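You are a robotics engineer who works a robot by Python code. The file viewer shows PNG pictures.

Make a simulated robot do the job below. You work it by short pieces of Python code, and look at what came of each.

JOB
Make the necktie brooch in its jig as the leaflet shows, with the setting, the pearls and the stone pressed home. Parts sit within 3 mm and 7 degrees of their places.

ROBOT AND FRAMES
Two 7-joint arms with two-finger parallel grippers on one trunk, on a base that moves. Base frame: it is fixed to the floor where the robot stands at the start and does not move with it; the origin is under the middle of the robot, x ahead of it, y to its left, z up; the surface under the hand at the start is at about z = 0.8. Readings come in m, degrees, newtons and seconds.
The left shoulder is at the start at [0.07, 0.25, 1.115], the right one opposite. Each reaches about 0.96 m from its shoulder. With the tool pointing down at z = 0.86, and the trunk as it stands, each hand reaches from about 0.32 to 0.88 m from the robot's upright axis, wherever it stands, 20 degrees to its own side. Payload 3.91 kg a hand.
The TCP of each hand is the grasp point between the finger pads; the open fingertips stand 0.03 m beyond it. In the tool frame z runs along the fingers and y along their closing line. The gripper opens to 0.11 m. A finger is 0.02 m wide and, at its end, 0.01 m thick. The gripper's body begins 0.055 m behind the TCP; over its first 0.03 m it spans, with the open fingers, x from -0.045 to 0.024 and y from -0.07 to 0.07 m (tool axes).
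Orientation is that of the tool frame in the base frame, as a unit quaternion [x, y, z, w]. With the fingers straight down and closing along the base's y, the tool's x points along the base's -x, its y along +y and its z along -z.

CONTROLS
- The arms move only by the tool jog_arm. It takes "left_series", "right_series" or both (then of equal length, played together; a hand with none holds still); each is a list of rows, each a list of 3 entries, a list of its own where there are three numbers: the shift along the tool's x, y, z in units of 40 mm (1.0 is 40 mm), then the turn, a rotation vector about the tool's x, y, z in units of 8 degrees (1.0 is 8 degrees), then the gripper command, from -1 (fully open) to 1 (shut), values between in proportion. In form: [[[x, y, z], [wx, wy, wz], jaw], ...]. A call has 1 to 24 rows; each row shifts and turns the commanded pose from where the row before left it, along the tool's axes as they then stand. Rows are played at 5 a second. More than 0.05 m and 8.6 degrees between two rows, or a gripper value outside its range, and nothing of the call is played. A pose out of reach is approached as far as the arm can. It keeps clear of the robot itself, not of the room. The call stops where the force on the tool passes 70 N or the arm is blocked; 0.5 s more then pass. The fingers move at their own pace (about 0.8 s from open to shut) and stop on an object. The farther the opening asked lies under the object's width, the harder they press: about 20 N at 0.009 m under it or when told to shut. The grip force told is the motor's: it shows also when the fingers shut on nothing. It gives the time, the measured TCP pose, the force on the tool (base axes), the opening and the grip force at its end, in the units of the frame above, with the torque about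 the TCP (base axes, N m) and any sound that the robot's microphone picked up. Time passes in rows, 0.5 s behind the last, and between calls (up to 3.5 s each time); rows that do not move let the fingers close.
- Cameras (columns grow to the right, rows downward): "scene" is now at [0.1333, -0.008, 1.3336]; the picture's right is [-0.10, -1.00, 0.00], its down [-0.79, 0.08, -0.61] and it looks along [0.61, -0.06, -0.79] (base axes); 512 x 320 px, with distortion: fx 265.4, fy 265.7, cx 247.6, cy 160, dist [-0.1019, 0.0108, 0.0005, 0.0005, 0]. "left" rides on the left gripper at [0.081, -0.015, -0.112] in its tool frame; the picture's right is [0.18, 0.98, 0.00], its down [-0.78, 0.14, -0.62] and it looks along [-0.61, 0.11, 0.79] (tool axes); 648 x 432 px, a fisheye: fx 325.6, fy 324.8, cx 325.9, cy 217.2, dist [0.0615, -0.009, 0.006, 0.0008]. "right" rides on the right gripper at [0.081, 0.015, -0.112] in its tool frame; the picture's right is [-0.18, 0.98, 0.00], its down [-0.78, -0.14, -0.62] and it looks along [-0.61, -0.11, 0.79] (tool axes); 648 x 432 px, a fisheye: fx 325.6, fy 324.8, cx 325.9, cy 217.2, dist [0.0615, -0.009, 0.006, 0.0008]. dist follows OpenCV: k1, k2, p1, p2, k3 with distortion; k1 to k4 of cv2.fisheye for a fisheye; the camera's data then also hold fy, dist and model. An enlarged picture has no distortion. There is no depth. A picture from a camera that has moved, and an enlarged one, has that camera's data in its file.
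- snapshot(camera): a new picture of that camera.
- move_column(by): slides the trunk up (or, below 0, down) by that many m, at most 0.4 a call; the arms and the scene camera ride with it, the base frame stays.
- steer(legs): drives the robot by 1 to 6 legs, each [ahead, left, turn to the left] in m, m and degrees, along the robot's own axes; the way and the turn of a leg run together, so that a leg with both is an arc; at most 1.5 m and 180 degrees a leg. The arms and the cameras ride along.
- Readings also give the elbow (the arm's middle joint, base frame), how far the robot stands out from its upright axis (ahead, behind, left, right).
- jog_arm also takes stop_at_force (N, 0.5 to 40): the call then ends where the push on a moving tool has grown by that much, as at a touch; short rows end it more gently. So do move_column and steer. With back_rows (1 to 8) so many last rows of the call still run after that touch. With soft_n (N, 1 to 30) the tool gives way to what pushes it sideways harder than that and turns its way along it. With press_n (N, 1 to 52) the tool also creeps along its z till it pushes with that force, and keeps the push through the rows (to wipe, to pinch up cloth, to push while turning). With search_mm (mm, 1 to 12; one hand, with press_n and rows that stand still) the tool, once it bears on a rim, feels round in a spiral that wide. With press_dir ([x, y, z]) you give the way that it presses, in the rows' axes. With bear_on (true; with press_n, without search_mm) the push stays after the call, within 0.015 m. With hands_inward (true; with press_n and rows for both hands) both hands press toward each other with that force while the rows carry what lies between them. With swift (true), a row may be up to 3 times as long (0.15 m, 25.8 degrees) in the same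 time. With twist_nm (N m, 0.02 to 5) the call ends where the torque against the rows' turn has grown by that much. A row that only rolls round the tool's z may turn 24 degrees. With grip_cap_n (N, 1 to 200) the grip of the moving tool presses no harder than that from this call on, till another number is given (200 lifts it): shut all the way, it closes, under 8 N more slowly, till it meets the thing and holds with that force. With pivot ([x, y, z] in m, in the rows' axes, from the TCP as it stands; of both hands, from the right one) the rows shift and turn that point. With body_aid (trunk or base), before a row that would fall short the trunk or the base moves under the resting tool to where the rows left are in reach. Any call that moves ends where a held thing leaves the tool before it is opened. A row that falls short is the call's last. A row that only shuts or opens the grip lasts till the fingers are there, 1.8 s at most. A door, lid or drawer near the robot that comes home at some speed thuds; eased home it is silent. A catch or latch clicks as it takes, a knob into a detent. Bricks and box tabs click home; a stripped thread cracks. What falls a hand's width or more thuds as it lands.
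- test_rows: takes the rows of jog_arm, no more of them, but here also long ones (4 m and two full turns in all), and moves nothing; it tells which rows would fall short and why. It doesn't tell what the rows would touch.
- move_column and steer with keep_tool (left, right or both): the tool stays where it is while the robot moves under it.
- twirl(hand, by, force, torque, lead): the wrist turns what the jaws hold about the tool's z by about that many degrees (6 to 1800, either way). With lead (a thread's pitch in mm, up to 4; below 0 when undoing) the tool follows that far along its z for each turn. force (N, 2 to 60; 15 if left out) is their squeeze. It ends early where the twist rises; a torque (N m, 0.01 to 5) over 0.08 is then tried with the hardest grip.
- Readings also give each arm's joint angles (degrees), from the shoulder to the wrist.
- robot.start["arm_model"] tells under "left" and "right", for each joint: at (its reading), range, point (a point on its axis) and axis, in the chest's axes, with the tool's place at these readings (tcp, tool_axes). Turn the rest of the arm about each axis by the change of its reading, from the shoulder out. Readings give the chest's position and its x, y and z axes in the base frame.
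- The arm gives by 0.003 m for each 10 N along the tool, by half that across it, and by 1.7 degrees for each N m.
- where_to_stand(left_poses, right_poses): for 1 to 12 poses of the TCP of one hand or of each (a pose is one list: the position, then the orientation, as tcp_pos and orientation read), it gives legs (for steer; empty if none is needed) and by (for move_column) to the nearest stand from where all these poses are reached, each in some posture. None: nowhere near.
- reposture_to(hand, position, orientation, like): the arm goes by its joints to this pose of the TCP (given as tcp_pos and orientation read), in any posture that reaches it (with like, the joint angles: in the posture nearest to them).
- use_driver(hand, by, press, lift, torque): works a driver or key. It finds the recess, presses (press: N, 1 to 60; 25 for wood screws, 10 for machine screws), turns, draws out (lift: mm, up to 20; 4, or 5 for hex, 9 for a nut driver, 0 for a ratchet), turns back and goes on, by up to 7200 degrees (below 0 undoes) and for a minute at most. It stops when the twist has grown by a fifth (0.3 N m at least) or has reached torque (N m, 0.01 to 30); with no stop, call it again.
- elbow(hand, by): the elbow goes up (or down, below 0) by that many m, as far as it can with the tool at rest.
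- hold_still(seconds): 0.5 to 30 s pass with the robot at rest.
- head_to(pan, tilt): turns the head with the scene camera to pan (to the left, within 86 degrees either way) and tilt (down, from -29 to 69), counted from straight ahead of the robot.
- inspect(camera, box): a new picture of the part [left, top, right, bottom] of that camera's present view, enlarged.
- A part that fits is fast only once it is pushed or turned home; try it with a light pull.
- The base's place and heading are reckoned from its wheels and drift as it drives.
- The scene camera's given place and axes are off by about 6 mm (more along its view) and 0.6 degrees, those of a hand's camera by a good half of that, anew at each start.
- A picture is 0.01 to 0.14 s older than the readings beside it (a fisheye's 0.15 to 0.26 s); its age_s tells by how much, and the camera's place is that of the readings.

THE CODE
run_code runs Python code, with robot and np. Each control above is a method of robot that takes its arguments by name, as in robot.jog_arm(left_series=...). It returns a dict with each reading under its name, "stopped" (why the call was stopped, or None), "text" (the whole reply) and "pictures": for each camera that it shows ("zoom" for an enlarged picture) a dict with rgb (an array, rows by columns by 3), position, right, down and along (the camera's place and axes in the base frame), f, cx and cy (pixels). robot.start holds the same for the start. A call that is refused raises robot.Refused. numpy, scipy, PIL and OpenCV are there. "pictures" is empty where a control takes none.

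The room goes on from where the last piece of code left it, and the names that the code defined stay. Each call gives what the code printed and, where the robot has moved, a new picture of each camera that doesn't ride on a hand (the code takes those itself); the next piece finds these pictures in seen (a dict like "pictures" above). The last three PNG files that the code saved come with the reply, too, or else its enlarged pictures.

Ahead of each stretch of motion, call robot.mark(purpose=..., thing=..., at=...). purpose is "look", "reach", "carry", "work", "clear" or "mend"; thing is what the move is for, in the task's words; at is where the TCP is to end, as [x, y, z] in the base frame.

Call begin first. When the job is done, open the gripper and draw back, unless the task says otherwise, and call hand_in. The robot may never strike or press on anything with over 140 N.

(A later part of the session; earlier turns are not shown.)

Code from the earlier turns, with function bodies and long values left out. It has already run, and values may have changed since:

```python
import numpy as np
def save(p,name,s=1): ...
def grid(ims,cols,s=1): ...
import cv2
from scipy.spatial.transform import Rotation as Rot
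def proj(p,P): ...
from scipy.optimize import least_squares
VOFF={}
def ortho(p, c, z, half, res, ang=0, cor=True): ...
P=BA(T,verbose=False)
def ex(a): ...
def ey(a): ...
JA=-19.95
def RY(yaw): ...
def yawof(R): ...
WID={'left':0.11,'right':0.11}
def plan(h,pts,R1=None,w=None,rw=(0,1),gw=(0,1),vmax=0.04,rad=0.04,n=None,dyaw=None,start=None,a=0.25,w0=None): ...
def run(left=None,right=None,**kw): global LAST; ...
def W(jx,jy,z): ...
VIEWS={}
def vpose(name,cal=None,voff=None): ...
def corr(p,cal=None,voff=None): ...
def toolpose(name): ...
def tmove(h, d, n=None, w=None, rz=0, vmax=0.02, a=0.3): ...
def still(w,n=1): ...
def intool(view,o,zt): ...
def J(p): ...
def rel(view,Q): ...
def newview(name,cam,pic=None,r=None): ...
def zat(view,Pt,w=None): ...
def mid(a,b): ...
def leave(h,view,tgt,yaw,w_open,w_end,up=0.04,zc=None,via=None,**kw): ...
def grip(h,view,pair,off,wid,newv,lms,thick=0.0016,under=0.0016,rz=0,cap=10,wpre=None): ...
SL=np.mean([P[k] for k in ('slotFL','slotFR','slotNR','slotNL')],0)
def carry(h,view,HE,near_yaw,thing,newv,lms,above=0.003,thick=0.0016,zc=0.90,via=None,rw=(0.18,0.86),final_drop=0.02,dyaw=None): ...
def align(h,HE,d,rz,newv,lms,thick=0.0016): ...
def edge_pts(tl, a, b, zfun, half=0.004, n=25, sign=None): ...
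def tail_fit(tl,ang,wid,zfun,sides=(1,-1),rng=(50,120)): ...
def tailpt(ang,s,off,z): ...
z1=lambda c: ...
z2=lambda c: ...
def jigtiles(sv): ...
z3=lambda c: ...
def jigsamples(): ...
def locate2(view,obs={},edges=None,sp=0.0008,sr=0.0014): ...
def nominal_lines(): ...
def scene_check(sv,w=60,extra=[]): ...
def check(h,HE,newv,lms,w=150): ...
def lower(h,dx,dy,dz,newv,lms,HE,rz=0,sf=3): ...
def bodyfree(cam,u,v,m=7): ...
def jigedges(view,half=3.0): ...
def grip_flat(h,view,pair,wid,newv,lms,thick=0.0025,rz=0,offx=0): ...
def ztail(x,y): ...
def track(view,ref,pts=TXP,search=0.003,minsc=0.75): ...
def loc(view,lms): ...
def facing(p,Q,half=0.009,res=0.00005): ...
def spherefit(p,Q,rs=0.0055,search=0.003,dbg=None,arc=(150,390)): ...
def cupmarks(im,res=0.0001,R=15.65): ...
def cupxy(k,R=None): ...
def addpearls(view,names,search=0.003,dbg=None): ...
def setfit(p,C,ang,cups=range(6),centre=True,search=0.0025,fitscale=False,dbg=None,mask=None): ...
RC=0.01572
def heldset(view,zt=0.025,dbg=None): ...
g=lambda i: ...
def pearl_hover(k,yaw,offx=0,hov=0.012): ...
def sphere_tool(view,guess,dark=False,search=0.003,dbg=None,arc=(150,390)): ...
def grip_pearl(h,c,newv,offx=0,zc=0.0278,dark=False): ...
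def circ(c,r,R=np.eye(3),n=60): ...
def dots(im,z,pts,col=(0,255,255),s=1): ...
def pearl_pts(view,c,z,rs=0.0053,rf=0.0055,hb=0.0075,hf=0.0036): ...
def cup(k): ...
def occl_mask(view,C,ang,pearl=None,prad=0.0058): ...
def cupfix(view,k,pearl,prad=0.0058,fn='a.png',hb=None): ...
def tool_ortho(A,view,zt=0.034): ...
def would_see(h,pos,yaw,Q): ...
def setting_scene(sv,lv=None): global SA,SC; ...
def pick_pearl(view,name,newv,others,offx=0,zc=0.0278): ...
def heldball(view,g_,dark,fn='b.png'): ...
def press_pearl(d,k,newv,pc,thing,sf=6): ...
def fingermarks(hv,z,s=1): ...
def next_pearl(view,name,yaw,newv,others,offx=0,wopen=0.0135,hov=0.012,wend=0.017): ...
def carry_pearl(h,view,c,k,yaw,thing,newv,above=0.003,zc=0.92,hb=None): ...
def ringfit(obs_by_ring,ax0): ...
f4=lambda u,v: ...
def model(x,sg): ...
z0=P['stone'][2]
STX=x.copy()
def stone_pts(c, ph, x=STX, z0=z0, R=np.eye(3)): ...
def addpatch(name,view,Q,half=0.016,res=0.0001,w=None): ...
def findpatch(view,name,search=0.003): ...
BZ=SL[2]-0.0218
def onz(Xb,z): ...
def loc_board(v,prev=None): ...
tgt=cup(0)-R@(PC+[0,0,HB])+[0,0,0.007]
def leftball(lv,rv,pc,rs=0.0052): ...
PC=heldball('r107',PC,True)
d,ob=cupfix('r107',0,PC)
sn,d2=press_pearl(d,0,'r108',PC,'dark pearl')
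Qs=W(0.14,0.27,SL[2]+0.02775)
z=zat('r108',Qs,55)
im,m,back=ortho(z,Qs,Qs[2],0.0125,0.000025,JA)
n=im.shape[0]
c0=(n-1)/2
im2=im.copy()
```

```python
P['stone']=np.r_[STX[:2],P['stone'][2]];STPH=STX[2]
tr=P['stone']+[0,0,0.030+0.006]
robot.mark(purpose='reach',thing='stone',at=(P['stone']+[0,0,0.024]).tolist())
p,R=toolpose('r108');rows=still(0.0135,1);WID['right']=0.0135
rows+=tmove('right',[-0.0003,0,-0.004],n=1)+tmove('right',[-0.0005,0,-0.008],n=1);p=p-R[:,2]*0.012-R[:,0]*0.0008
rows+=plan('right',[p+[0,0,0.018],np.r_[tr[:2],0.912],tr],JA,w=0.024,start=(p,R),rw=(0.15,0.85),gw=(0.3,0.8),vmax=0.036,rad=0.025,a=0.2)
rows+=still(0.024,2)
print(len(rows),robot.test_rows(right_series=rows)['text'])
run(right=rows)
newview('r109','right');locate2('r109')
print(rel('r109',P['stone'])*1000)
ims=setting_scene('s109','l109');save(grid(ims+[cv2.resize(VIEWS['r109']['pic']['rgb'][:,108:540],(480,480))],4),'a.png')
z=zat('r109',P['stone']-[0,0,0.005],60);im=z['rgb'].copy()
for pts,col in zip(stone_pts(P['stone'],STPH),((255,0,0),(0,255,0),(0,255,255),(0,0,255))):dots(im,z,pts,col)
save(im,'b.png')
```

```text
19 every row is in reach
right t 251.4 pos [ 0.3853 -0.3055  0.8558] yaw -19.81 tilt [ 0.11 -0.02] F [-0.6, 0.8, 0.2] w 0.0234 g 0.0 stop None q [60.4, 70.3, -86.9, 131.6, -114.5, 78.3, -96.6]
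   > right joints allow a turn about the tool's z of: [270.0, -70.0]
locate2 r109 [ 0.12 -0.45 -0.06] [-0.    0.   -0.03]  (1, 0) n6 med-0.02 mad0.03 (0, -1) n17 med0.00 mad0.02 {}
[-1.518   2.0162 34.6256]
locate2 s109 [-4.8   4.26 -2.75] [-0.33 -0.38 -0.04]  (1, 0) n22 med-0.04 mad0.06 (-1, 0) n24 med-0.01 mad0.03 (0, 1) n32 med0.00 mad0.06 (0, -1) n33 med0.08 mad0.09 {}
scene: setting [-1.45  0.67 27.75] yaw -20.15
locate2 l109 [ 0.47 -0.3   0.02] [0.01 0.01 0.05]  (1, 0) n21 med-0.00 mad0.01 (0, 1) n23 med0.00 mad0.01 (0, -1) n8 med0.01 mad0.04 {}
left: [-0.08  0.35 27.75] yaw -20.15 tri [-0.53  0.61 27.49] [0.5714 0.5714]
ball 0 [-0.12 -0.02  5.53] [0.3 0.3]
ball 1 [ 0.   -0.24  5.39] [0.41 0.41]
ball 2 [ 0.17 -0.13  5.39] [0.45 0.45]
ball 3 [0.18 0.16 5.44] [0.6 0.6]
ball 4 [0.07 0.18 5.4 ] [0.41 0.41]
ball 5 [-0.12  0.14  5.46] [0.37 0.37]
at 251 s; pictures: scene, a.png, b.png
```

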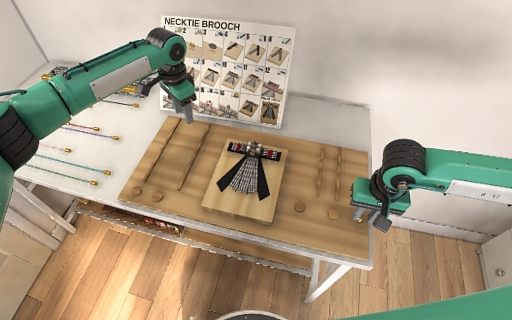

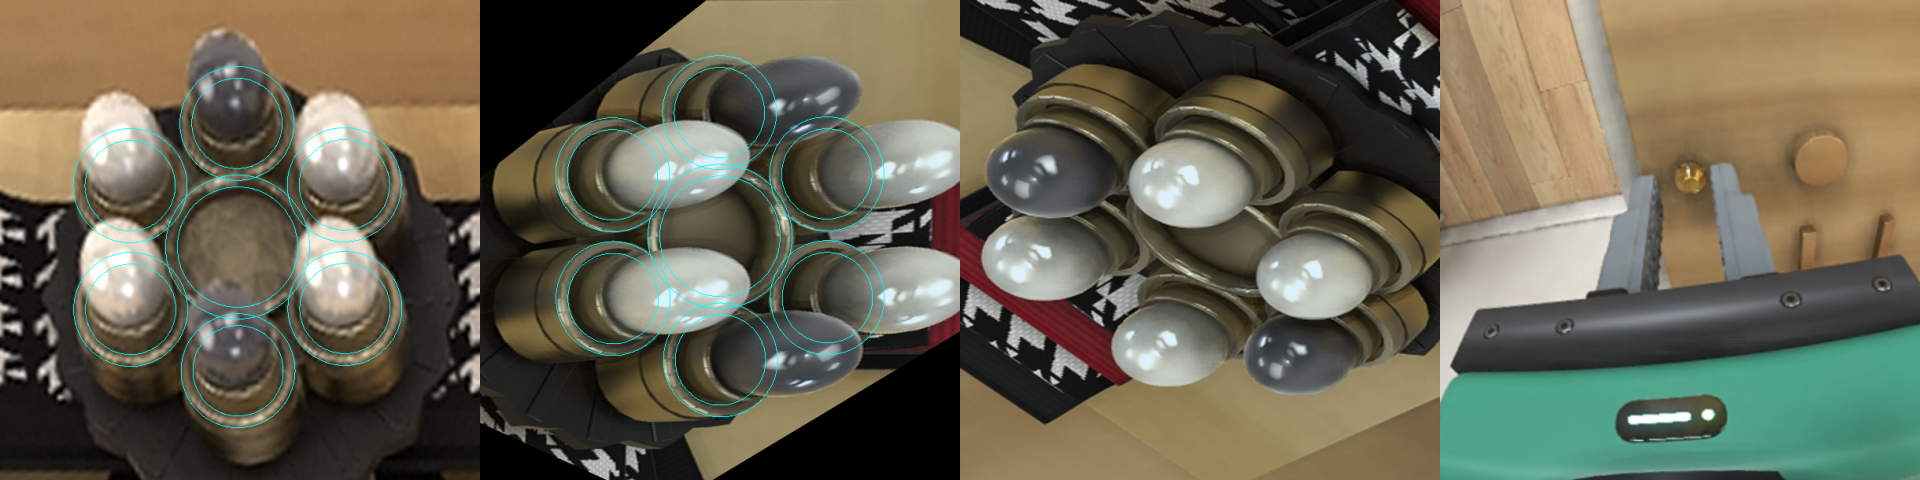

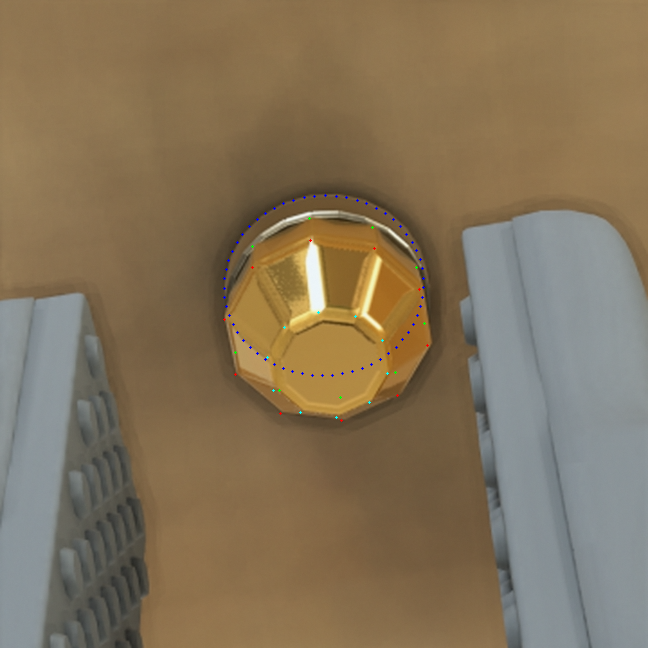

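```python
pic=VIEWS['r109']['pic'];cp=corr(pic)
def onplane(pic,u,v,z):
    o_,d_=corr(pic)['position'],None
    r=least_squares(lambda x:proj(corr(pic),np.r_[x,z])[0]-[u,v],P['stone'][:2],x_scale=1e-3);return np.r_[r.x,z]
k=432/480
ims=[addpatch('pk2','r109',onplane(pic,108+(1820-1440)*k,158*k,BZ+0.007),0.018,w=100),addpatch('rl','r109',onplane(pic,108+(1885-1440)*k,219*k,BZ+0.007),0.007,w=60)]
q=findpatch('r109','bc',0.004)
def stonefit(view,c,ph,R=np.eye(3),search=0.002,fn=None,w=60):
    # returns an observation of the table centre
    z=zat(view,c-[0,0,0.005],w);res=0.00005;im,back_,fw=facing(z,c-[0,0,0.005],0.014,res)
    lab=cv2.GaussianBlur(cv2.cvtColor(im,cv2.COLOR_RGB2LAB).astype(np.float32),(0,0),1.5)*np.array([0.5,1,1],np.float32)
    gx=cv2.Sobel(lab,cv2.CV_32F,1,0);gy=cv2.Sobel(lab,cv2.CV_32F,0,1)
    S_=stone_pts(c,ph,R=R);allp=fw(np.vstack(S_)).astype(np.float32);H=cv2.convexHull(allp)[:,0]
    pts=[];nr=[]
    for a,b in zip(H,np.roll(H,-1,0)):
        L=np.linalg.norm(b-a);n_=max(1,int(L/10))
        for t in (np.arange(n_)+.5)/n_:pts.append(a+(b-a)*t);nr.append(np.array([(b-a)[1],-(b-a)[0]])/L)
    g=np.arange(-search/res,search/res+1,1);CX,CY=np.meshgrid(g,g);S=0
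    for p_,n_ in zip(pts,nr):
        G=np.minimum(np.linalg.norm(gx*n_[0]+gy*n_[1],axis=2),20)
        S=S+cv2.remap(cv2.blur(G,(3,3)),(CX+p_[0]).astype(np.float32),(CY+p_[1]).astype(np.float32),cv2.INTER_LINEAR)
    kk=np.unravel_index(S.argmax(),S.shape);sh=np.array([CX[kk],CY[kk]])
    X=back_(*(fw(c)[0]+sh))
    if fn:
        for p_,col in zip(S_,((255,0,0),(0,255,0),(0,255,255),(0,0,255))):
            for u,v in fw(p_)+sh:cv2.circle(im,(int(round(u)),int(round(v))),2,col,-1)
        save(im,fn)
    return (z,*proj(corr(z),X)[0])
o={'stone':stonefit('r109',P['stone'],STPH)}
if q:o['bc']=q
locate2('r109',o);print(rel('r109',P['stone'])*1000)
ims=[addpatch('pk2','r109',onplane(pic,108+(1820-1440)*k,158*k,BZ+0.007),0.018,w=100),addpatch('rl','r109',onplane(pic,108+(1885-1440)*k,219*k,BZ+0.007),0.007,w=60)]
save(grid([cv2.resize(i,(324,324)) for i in ims],2),'a.png')
d=rel('r109',P['stone']);dz=d[2]-0.024
robot.mark(purpose='reach',thing='stone',at=(P['stone']+[0,0,0.024]).tolist())
run(right=tmove('right',[d[0],d[1],dz*0.35],n=1)+tmove('right',[0,0,dz*0.65],n=2,w=0.020)+still(0.020,2))
def loc_stone(v,prev):
    newview(v,'right');VOFF[v]=VOFF[prev].copy();o={'stone':stonefit(v,P['stone'],STPH,fn='b.png')}
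    for k in ('bc','pk2','rl'):
        q=findpatch(v,k,0.004)
        if q:o[k]=q
    locate2(v,o,sp=0.002);m=rel(v,P['stone']);c=intool(v,o['stone'],m[2]);print(m*1000,c*1000);return c
c=loc_stone('r110','r109')
```

```text
locate2 r109 [ 0.08 -0.53  0.14] [-0.03  0.02 -0.01]  (1, 0) n7 med-0.01 mad0.06 (0, -1) n17 med0.01 mad0.01 {'stone': 0.01}
[-1.5379  2.1524 34.8153]
right t 252.5 pos [ 0.3894 -0.3034  0.8447] yaw -19.81 tilt [0.02 0.11] F [0.2, -0.4, 0.3] w 0.0197 g 0.0 stop None q [59.6, 69.3, -87.3, 130.3, -115.4, 77.4, -96.7]
   > right joints allow a turn about the tool's z of: [270.0, -80.0]
pk2 score 0.97 [-0.62  0.23  0.  ]
rl score 0.97 [-1.09  0.13  0.  ]
locate2 r110 [ 0.38 -0.73  0.56] [-0.05 -0.   -0.05]  (1, 0) n6 med0.00 mad0.06 (0, -1) n15 med-0.01 mad0.03 {'stone': 0.05, 'pk2': 0.04, 'rl': 0.16}
[ 1.3615 -0.7385 23.9972] [ 1.3189 -0.7089 23.9972]
at 253 s; pictures: scene, a.png, b.png
```

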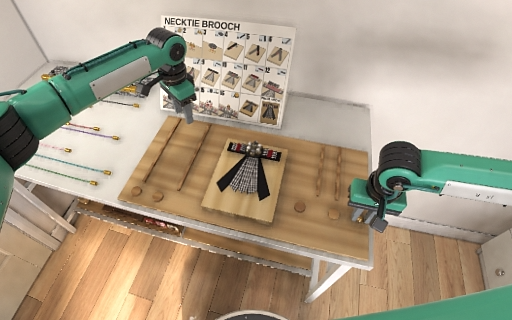

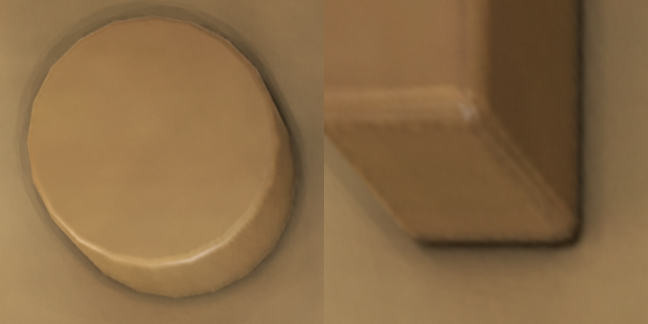

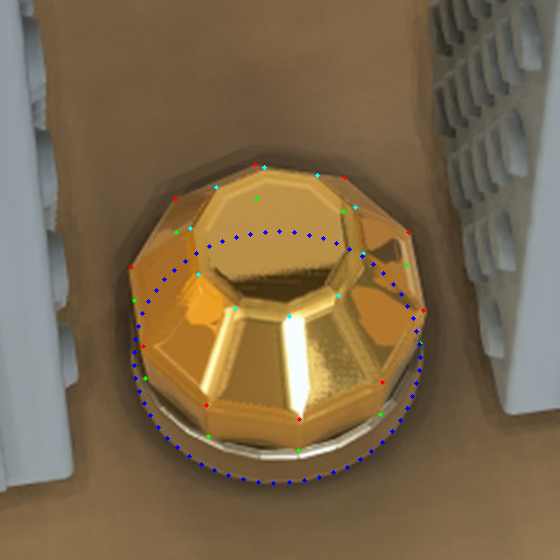

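```python
run(right=still(0.0,1),grip_cap_n=12)
c=loc_stone('r111','r110')
```

```text
right t 253.3 pos [ 0.3894 -0.3036  0.8448] yaw -19.81 tilt [-0.15 -0.21] F [-0.1, -0.3, 0.5] w 0.0137 g 11.4 stop None q [59.7, 69.2, -87.3, 130.2, -115.3, 77.8, -96.7]
   > right joints allow a turn about the tool's z of: [270.0, -80.0]
pk2 score 0.96 [-0.08 -0.18  0.  ]
rl score 0.96 [-0.21 -0.24  0.  ]
locate2 r111 [ 0.79 -0.56  0.11] [-0.06 -0.02 -0.01]  (1, 0) n6 med-0.00 mad0.01 (0, -1) n15 med-0.00 mad0.02 {'stone': 0.04, 'pk2': 0.09, 'rl': 0.16}
[ 1.448  -0.1229 24.0367] [ 1.475  -0.0902 24.0367]
at 253 s; pictures: scene, b.png
```

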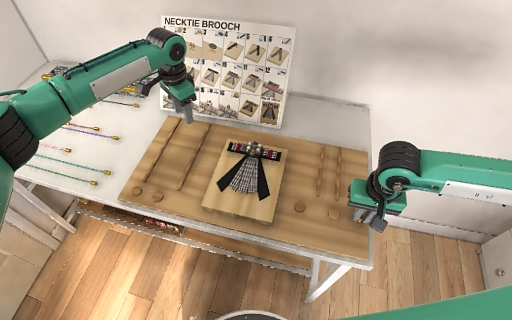

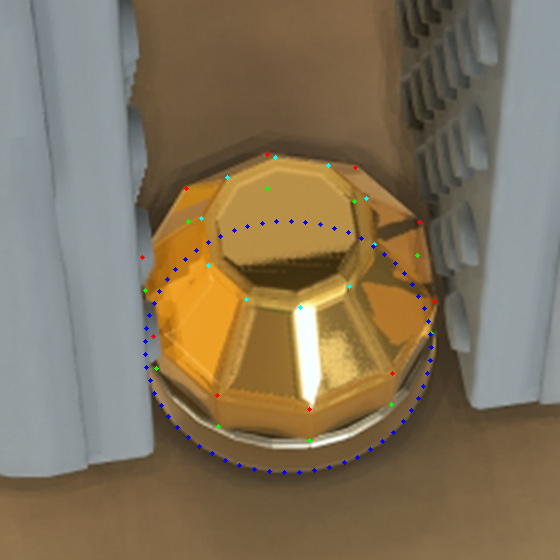

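```python
STC=np.array([0.00147,-0.0001,0.02404]);HS=0.0123
SC=W(-0.55,0.5,SL[2]+0.02775);SA=-20.15
R=RY(JA);tgt=cup(6)-R@(STC+[0,0,HS])+[0,0,0.0105]-0.0015*ey(JA)
robot.mark(purpose='carry',thing='stone',at=(cup(6)-R@(STC+[0,0,HS])+[0,0,0.005]).tolist())
s=toolpose('r111')
rows=plan('right',[np.r_[s[0][:2],0.922],np.r_[tgt[:2],0.926],tgt+[0,0,0.008]],JA,start=s,vmax=0.032,rad=0.028,rw=(0.2,0.85))
rows+=tmove('right',[0,0,0.005],n=1)+tmove('right',[0,0,0.003],n=1)+still(0.0,2)
print(len(rows),tgt,robot.test_rows(right_series=rows)['text'])
run(right=rows)
def stonefix(v,lv=None):
    global STC
    newview(v,'right');locate2(v);p,R=toolpose(v)
    ph=STPH+(yawof(R)-YW0);ob=stonefit(v,p+R@STC,ph,search=0.001,fn='b.png');c=intool(v,ob,STC[2]);print('stone in hand',c*1000)
    # ring centre from the pearls that are in sight
    z=zat(v,SC,100);out=[];im=z['rgb'].copy()
    for k in (2,3,4):
        o_,r_,Q=spherefit(z,cup(k)+[0,0,0.0054],rs=0.0052,search=0.002,arc=(0,354));pc=vpose(v)[0];Q=pc+(Q-pc)*(SC[2]+0.0054-pc[2])/(Q[2]-pc[2])
        out.append(Q-[0,0,0.0054]-RC*ex(SA+60*k));print(k,J(out[-1]).round(2),'r %.2f'%(r_*1e3))
    dbg=[];m=occl_mask(v,SC,SA,STC+[0,0,0.007],0.0085)
    Q,a,s_,ob2=setfit(zat(v,SC,150),SC,SA,fitscale=True,mask=m,dbg=dbg);print('setting',J(Q).round(2),'yaw %.2f scale %.4f'%(a,s_))
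    d1=rel(v,np.mean(out,0))-c-[0,0,HS];d2=rel(v,Q)-c-[0,0,HS];print('step by pearls',(d1*1000).round(2),'by rims',(d2*1000).round(2))
    ims=[dbg[0],cv2.resize(im,(480,480),interpolation=cv2.INTER_AREA)]
    if lv:
        newview(lv,'left');locate2(lv);zl=zat(lv,SC+[0,0,0.008],55);im=zl['rgb'].copy()
        for pts,col in zip(stone_pts(p+R@c,ph),((255,0,0),(0,255,0),(0,255,255),(0,0,255))):dots(im,zl,pts,col)
        ims.append(im[84:564])
    save(grid(ims,3),'a.png');return d1,d2
YW0=yawof(s[1])
d1,d2=stonefix('r112','l112')
```

```text
21 [ 0.607  -0.0658  0.9056] every row is in reach
right t 257.6 pos [ 0.6068 -0.0655  0.9083] yaw -19.70 tilt [0.15 0.21] F [-0.1, 0.0, -0.6] w 0.0137 g 11.2 stop None q [74.3, 24.0, -83.5, 90.4, -104.6, 89.6, -94.7]
   > right joints allow a turn about the tool's z of: [280.0, -70.0]
locate2 r112 [-0.2   0.22 -0.02] [0.03 0.07 0.07]  (1, 0) n15 med0.00 mad0.01 (0, 1) n14 med-0.00 mad0.01 (0, -1) n20 med-0.00 mad0.04 {}
stone in hand [ 1.4142 -0.108  24.04  ]
2 [-0.35  0.2  27.75] r 5.27
3 [-0.52  0.48 27.75] r 5.42
4 [-0.37  0.56 27.75] r 5.27
setting [-0.62  0.46 27.75] yaw -19.96 scale 0.0095
step by pearls [-0.63  0.6  13.47] by rims [-0.43  0.65 13.47]
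locate2 l112 [ 0.55 -0.24 -0.03] [0.02 0.01 0.08]  (1, 0) n21 med0.00 mad0.02 (0, 1) n24 med0.00 mad0.02 (0, -1) n6 med0.00 mad0.03 {}
at 258 s; pictures: scene, b.png, a.png
```

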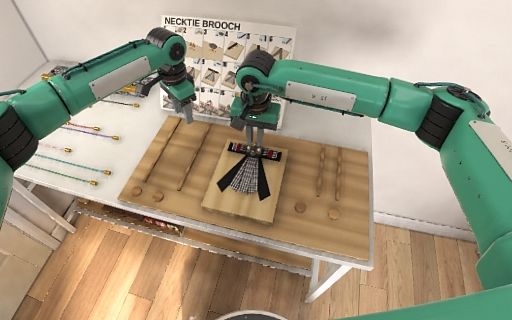

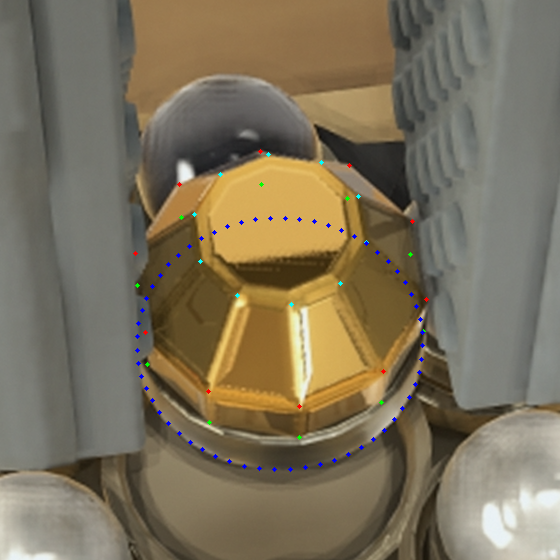

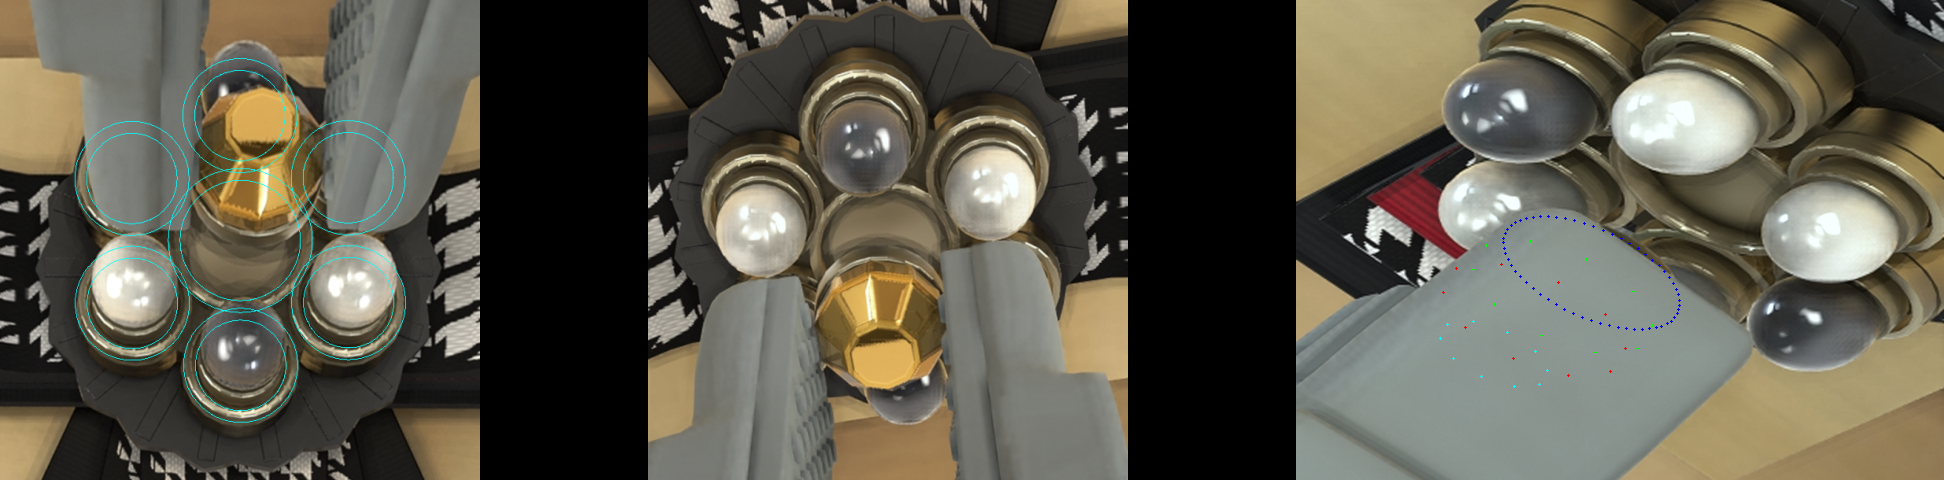

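```python
d=(d1+d2)/2;gap=d[2]+HS+STC[2]-0.0301-0.01065;print(gap*1000)
run(right=tmove('right',[d[0],d[1],0.003],n=1)+tmove('right',[0,0,gap-0.003-0.0008],n=2)+still(0.0,2),stop_at_force=2.5)
d1,d2=stonefix('r113','l113');print('gap',((d1[2]+d2[2])/2+HS+STC[2]-0.0301-0.01065)*1000)
```

```text
9.061539057739372
right t 258.8 pos [ 0.6053 -0.0643  0.8995] yaw -19.70 tilt [0.15 0.21] F [-0.1, -0.2, 0.4] w 0.0137 g 11.7 stop None q [73.7, 23.9, -83.9, 89.9, -105.1, 89.0, -94.8]
   > right joints allow a turn about the tool's z of: [280.0, -70.0]
locate2 r113 [0.85 0.22 0.25] [0.06 0.03 0.05]  (1, 0) n15 med-0.01 mad0.01 (0, 1) n15 med-0.01 mad0.01 (0, -1) n20 med-0.01 mad0.03 {}
stone in hand [ 1.4142 -0.108  24.04  ]
2 [-0.34  0.22 27.75] r 5.29
3 [-0.54  0.48 27.75] r 5.44
4 [-0.35  0.52 27.75] r 5.29
setting [-0.57  0.29 27.75] yaw -20.53 scale 0.0061
step by pearls [-0.93  0.14  5.15] by rims [-0.78  0.03  5.15]
locate2 l113 [ 0.48 -0.28 -0.06] [ 0.01 -0.    0.07]  (1, 0) n21 med-0.00 mad0.02 (0, 1) n24 med0.01 mad0.02 (0, -1) n6 med0.01 mad0.01 {}
gap 0.7409988356336418
at 259 s; pictures: scene, b.png, a.png
```

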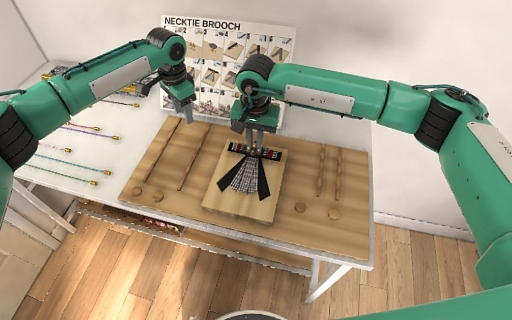

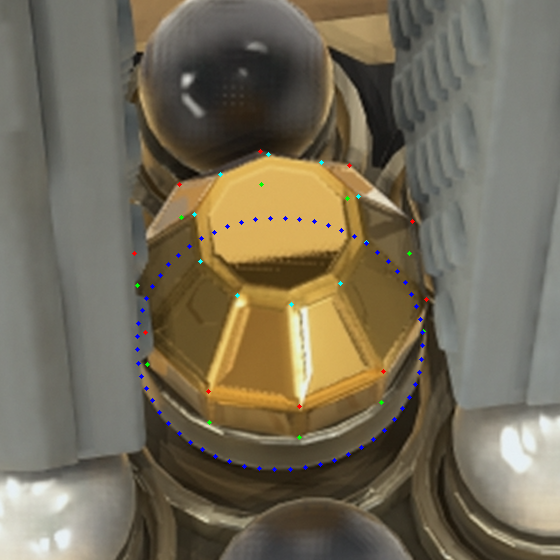

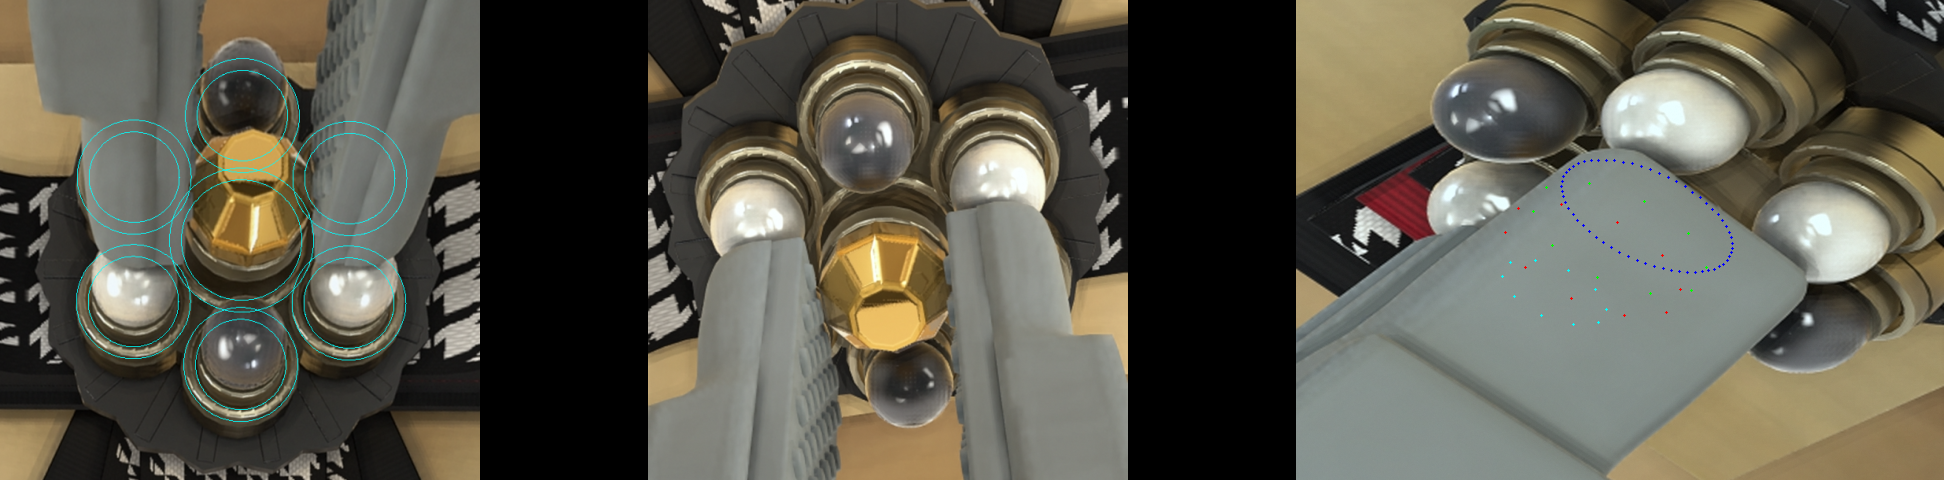

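```python
d=(d1+d2)/2
run(right=tmove('right',[d[0],d[1],0.0003],n=1)+still(0.0,2),stop_at_force=2.5)
d1,d2=stonefix('r114','l114');print('gap',((d1[2]+d2[2])/2+HS+STC[2]-0.0301-0.01065)*1000)
```

```text
right t 259.6 pos [ 0.6072 -0.0643  0.8999] yaw -19.70 tilt [0.15 0.21] F [-0.4, 0.0, -0.5] w 0.0137 g 11.3 stop None q [73.7, 23.8, -83.9, 89.7, -105.1, 88.9, -95.0]
   > right joints allow a turn about the tool's z of: [280.0, -70.0]
locate2 r114 [ 0.44 -0.07  0.4 ] [0.07 0.03 0.01]  (1, 0) n14 med-0.01 mad0.03 (0, 1) n15 med-0.00 mad0.03 (0, -1) n20 med-0.01 mad0.04 {}
stone in hand [ 1.4142 -0.1079 24.04  ]
2 [-0.39  0.1  27.75] r 5.26
3 [-0.53  0.41 27.75] r 5.45
4 [-0.44  0.45 27.75] r 5.25
setting [-0.59  0.3  27.75] yaw -20.30 scale 0.0074
step by pearls [ 0.08 -0.39  4.78] by rims [ 0.22 -0.42  4.78]
locate2 l114 [ 0.54 -0.21 -0.06] [0.02 0.01 0.08]  (1, 0) n21 med-0.00 mad0.02 (0, 1) n24 med0.00 mad0.01 (0, -1) n6 med0.00 mad0.01 {}
gap 0.36933925473104856
at 260 s; pictures: scene, b.png, a.png
```

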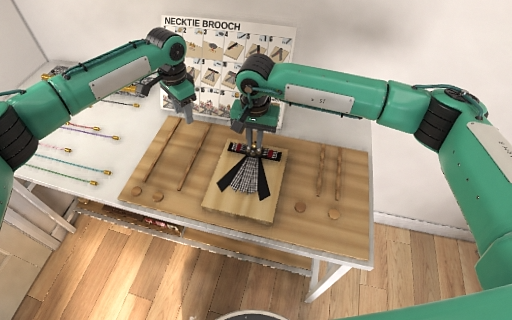

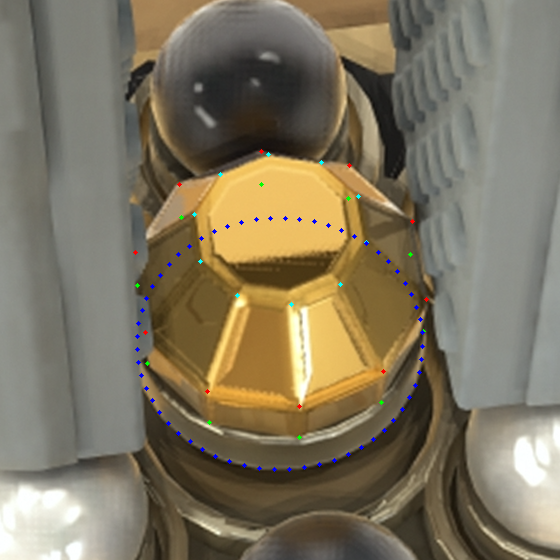

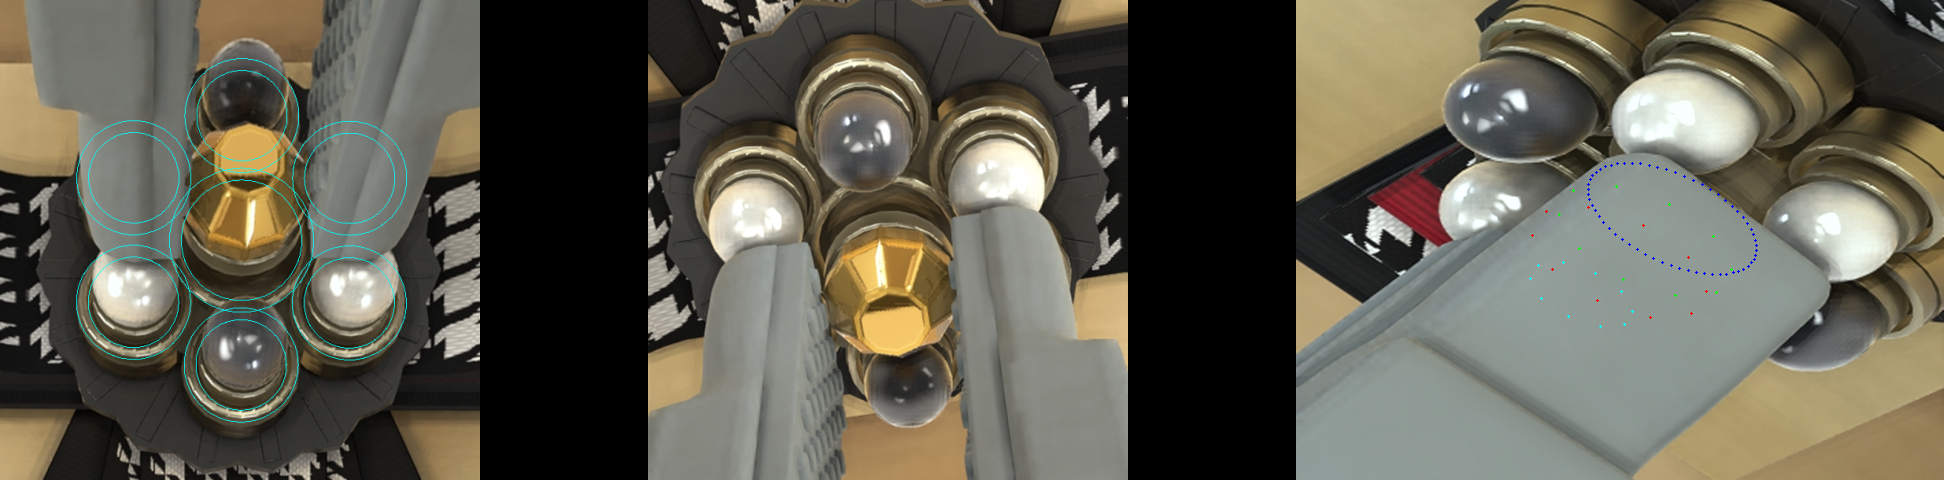

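```python
d=(d1+d2)/2
run(right=tmove('right',[d[0]*0.7,d[1]*0.8,0.0],n=1)+still(0.0,2),stop_at_force=2.5)
d1,d2=stonefix('r115');d=(d1+d2)/2;print('gap',(d[2]+HS+STC[2]-0.0301-0.01065)*1000)
if np.linalg.norm(d[:2])<0.00035:
    run(right=still(0.019,1)+still(0.019,2))
    newview('r116','right');locate2('r116');z=zat('r116',SC,70);im=z['rgb'].copy()
    for pts,col in zip(stone_pts(SC+[0,0,0.0107],STPH),((255,0,0),(0,255,0),(0,255,255),(0,0,255))):dots(im,z,pts,col)
    save(im,'b.png')
```

```text
right t 260.4 pos [ 0.6072 -0.0643  0.8999] yaw -19.70 tilt [0.15 0.21] F [0.2, -0.1, -0.4] w 0.0137 g 11.5 stop None q [73.7, 23.8, -83.9, 89.7, -105.1, 88.9, -95.0]
   > right joints allow a turn about the tool's z of: [280.0, -70.0]
locate2 r115 [ 0.45 -0.04  0.46] [0.07 0.03 0.01]  (1, 0) n14 med-0.01 mad0.03 (0, 1) n15 med-0.00 mad0.03 (0, -1) n20 med-0.02 mad0.04 {}
stone in hand [ 1.4142 -0.1079 24.04  ]
2 [-0.37  0.11 27.75] r 5.26
3 [-0.5   0.42 27.75] r 5.46
4 [-0.42  0.47 27.75] r 5.25
setting [-0.56  0.3  27.75] yaw -20.28 scale 0.0075
step by pearls [ 0.07 -0.38  4.84] by rims [ 0.2  -0.41  4.84]
gap 0.4334523961396046
at 260 s; pictures: scene, b.png, a.png
```

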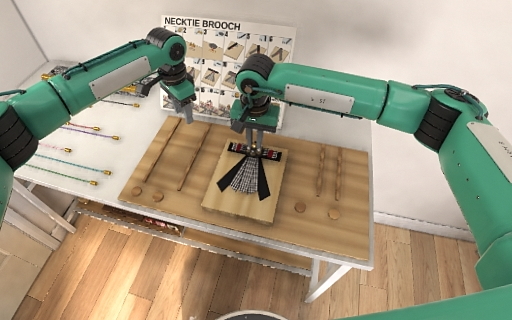

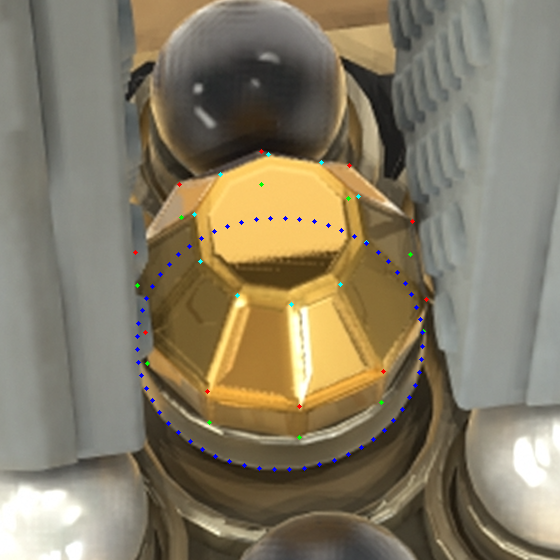

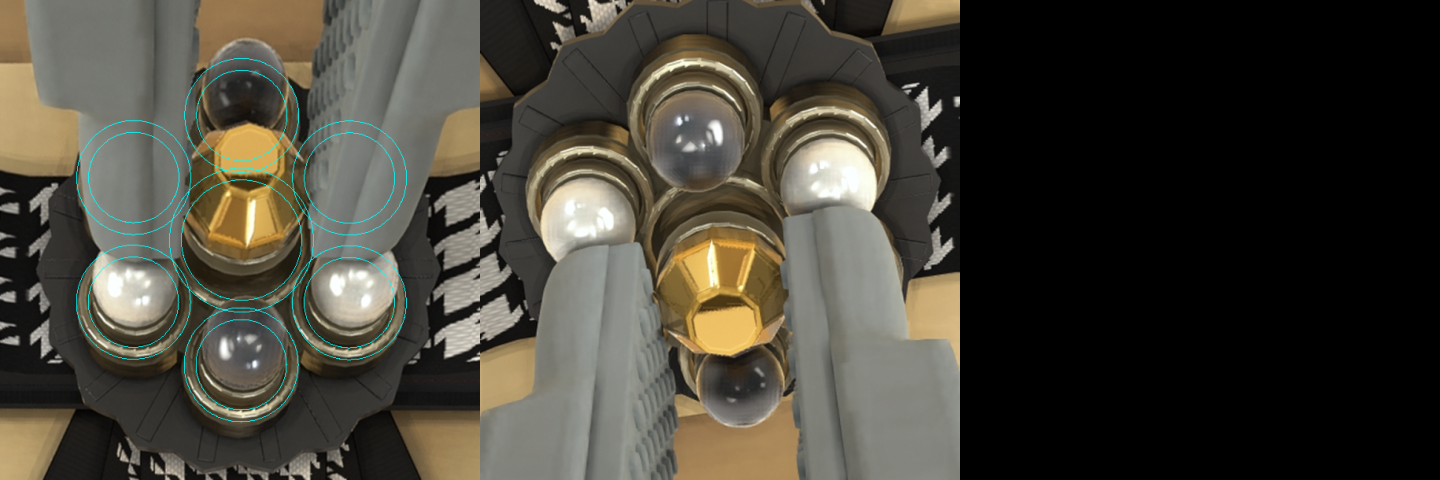

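```python
run(right=tmove('right',[0.0,-0.00025,0.0],n=1)+still(0.0,2),stop_at_force=2.5)
d1,d2=stonefix('r115b');d=(d1+d2)/2;print('gap',(d[2]+HS+STC[2]-0.0301-0.01065)*1000)
if np.linalg.norm(d[:2])<0.00046:
    run(right=still(0.019,1)+still(0.019,2))
    newview('r116','right');locate2('r116');z=zat('r116',SC,70);im=z['rgb'].copy()
    for pts,col in zip(stone_pts(SC+[0,0,0.0107],STPH),((255,0,0),(0,255,0),(0,255,255),(0,0,255))):dots(im,z,pts,col)
    save(im,'b.png')
```

```text
right t 261.2 pos [ 0.6072 -0.0643  0.8998] yaw -19.70 tilt [0.15 0.21] F [-0.1, 0.4, 0.3] w 0.0137 g 11.5 stop None q [73.7, 23.8, -83.9, 89.7, -105.1, 88.9, -95.0]
   > right joints allow a turn about the tool's z of: [280.0, -70.0]
locate2 r115b [0.44 0.04 0.49] [0.05 0.04 0.01]  (1, 0) n15 med-0.01 mad0.01 (0, 1) n15 med-0.01 mad0.03 (0, -1) n20 med-0.02 mad0.04 {}
stone in hand [ 1.4142 -0.108  24.04  ]
2 [-0.43  0.14 27.75] r 5.26
3 [-0.55  0.45 27.75] r 5.46
4 [-0.46  0.48 27.75] r 5.25
setting [-0.59  0.33 27.75] yaw -20.32 scale 0.0084
step by pearls [ 0.06 -0.37  4.82] by rims [ 0.17 -0.39  4.82]
gap 0.41152624065433563
right t 262.2 pos [ 0.6073 -0.0641  0.8999] yaw -19.70 tilt [0.04 0.23] F [0.0, 0.4, 0.9] w 0.0188 g 0.0 stop None q [73.7, 23.7, -83.9, 89.7, -105.0, 89.0, -95.0]
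   > right joints allow a turn about the tool's z of: [280.0, -70.0]
locate2 r116 [0.47 0.01 0.45] [0.04 0.03 0.01]  (1, 0) n16 med-0.01 mad0.02 (0, 1) n15 med-0.02 mad0.03 (0, -1) n20 med-0.01 mad0.02 {}
at 262 s; pictures: scene, a.png, b.png
```

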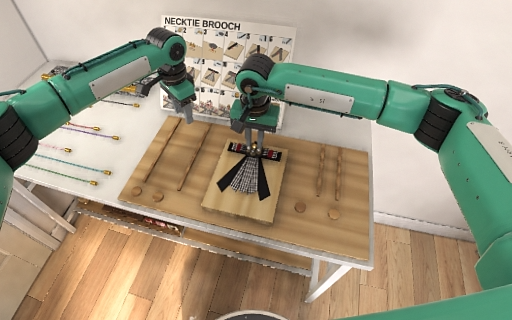

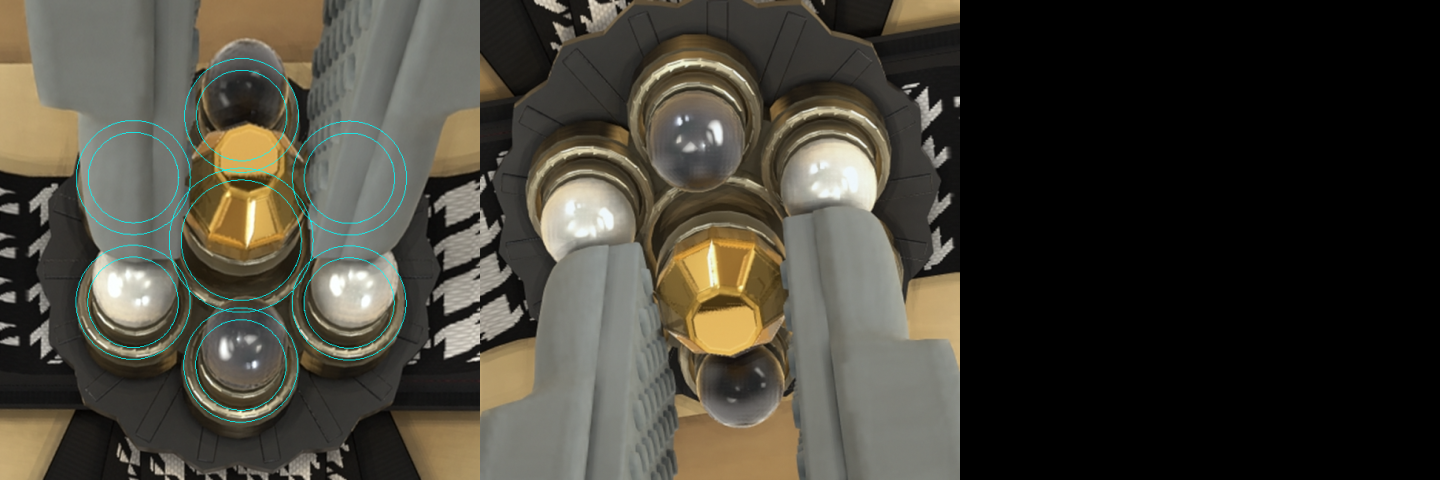

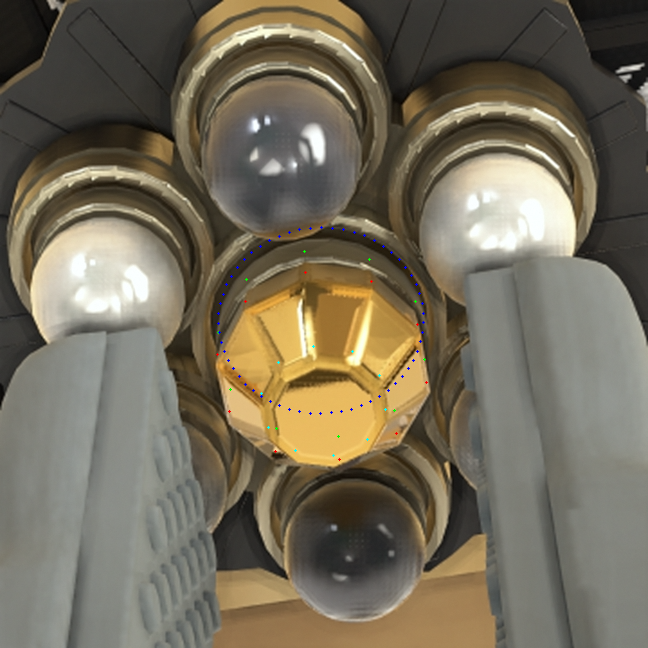

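```python
zr=zat('r116',SC+[0,0,0.005],45)
newview('l116','left');locate2('l116');zl=zat('l116',SC+[0,0,0.005],45)
newview('s116','scene');locate2('s116',sp=0.001,sr=0.002);zs=zat('s116',SC+[0,0,0.005],30)
ims=[facing(z,SC+[0,0,0.005],0.0135,0.00003)[0] for z in (zr,zl,zs)]
save(ims[0],'a.png');save(grid([cv2.resize(i,(640,640),interpolation=cv2.INTER_AREA) for i in ims[1:]],2),'b.png')
```

```text
locate2 l116 [ 0.49 -0.2  -0.07] [0.01 0.   0.08]  (1, 0) n21 med-0.01 mad0.03 (0, 1) n24 med0.00 mad0.01 (0, -1) n6 med-0.00 mad0.01 {}
locate2 s116 [-4.89  4.14 -2.67] [-0.32 -0.38 -0.03]  (1, 0) n20 med-0.04 mad0.04 (-1, 0) n24 med-0.02 mad0.03 (0, 1) n32 med0.03 mad0.06 (0, -1) n33 med0.04 mad0.09 {}
at 262 s; pictures: a.png, b.png
```

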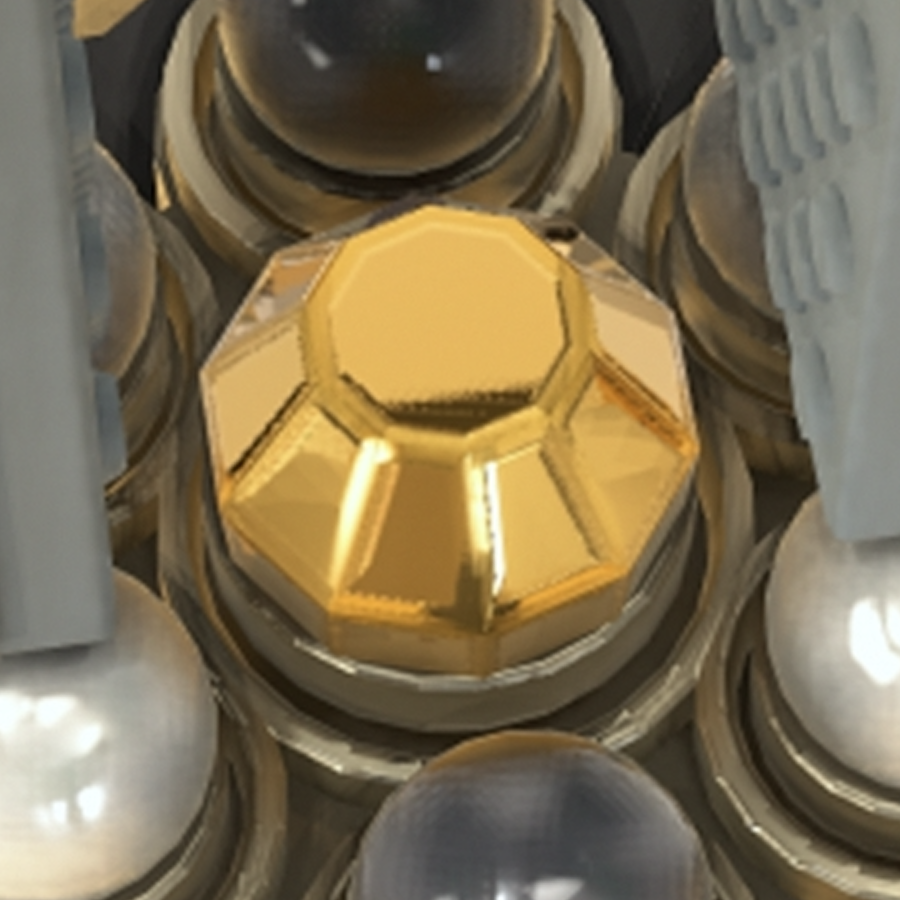

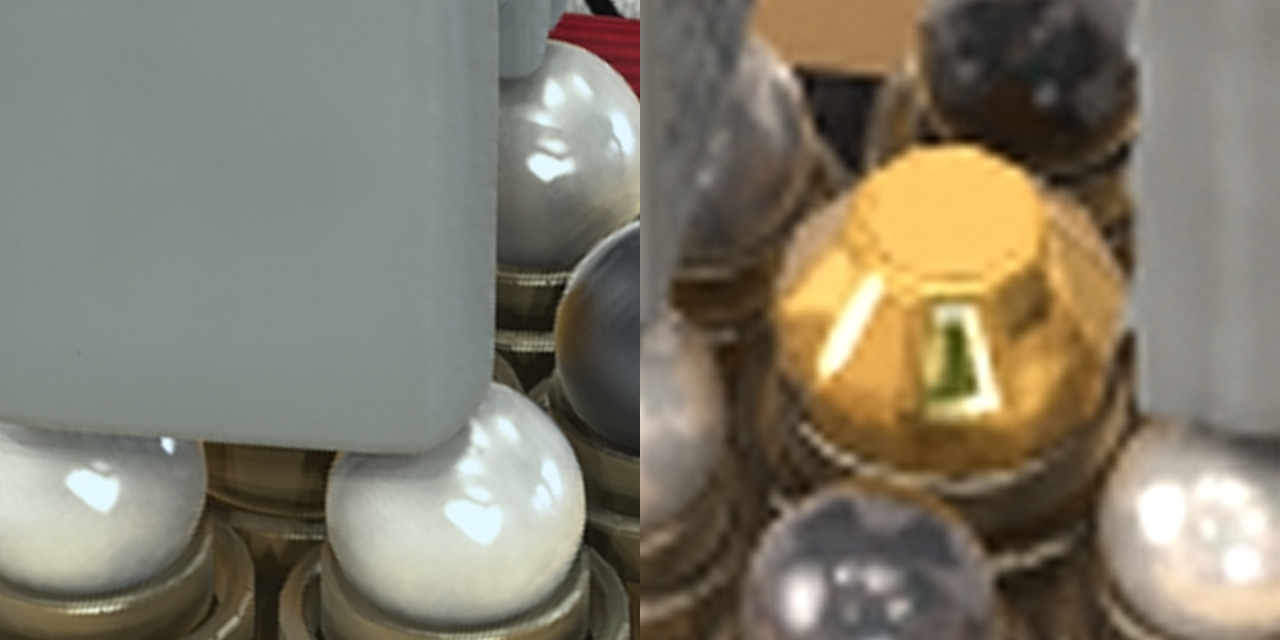

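```python
Q0=SC+[0,0,0.005]
_,bk_r,fw_r=facing(zr,Q0,0.0135,0.00003);_,bk_s,fw_s=facing(zs,Q0,0.0135,0.00003);iml,bk_l,fw_l=facing(zl,Q0,0.0135,0.00003)
gt_=[(487,628),(330,612),(222,500),(200,378),(272,255),(697,452),(677,315),(625,575),(585,232)]
gb_=[(488,678),(328,650),(622,615)]
tb_=[(425,205),(335,250),(302,310),(310,385),(372,437),(472,455),(552,425),(592,355),(580,272),(520,217)]
fb_=[(420,732),(330,710),(260,665),(630,662)]
def res_(x):
    R=Rot.from_rotvec([x[3],x[4],0]).as_matrix();S=stone_pts(x[:3],x[5],R=R);out=[]
    for L_,pts in ((gt_,S[0]),(gb_,S[1]),(tb_,S[2])):
        U=fw_r(pts)
        for uv in L_:out+=list(U[np.linalg.norm(U-uv,axis=1).argmin()]-uv)
    U=fw_r(circ(x[:3]+R@np.array([0,0,STX[8]-z0]),STX[7],R,n=360))
    for uv in fb_:out.append(np.linalg.norm(U-uv,axis=1).min())
    out+=list((fw_s(x[:3])[0]-np.array([310,212])*900/640)*0.3)
    return np.array(out)
s=least_squares(res_,np.r_[SC+[0,0,0.0125],0,0,STPH],x_scale=[1e-3]*3+[0.05,0.05,5],loss='soft_l1',f_scale=4)
x=s.x;R=Rot.from_rotvec([x[3],x[4],0]).as_matrix();foot=x[:3]+R@np.array([0,0,-0.0116])
print('table',J(x[:3])-J(SC),'foot',J(foot)-J(SC),'axis in J',np.degrees([R[:,2]@ex(JA),R[:,2]@ey(JA)]),'ph',x[5]-STPH,'rms',np.sqrt((s.fun**2).mean()))
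ims=[]
for z,fw in ((zr,fw_r),(zl,fw_l)):
    im=facing(z,Q0,0.0135,0.00003)[0]
    for pts,col in zip(stone_pts(x[:3],x[5],R=R)+[circ(SC,0.0082),circ(SC,0.0092)],((255,0,0),(0,255,0),(0,255,255),(0,0,255),(255,255,255),(255,0,255))):
        for u,v in fw(pts):cv2.circle(im,(int(round(u)),int(round(v))),2,col,-1)
    ims.append(im)
save(grid(ims,2),'a.png')
```

```text
table [-0.0861  0.0731 12.5078] foot [-0.2651  0.064   0.9092] axis in J [0.8839 0.0449] ph 0.24943332636573246 rms 5.444511639996002
at 262 s; pictures: a.png
```

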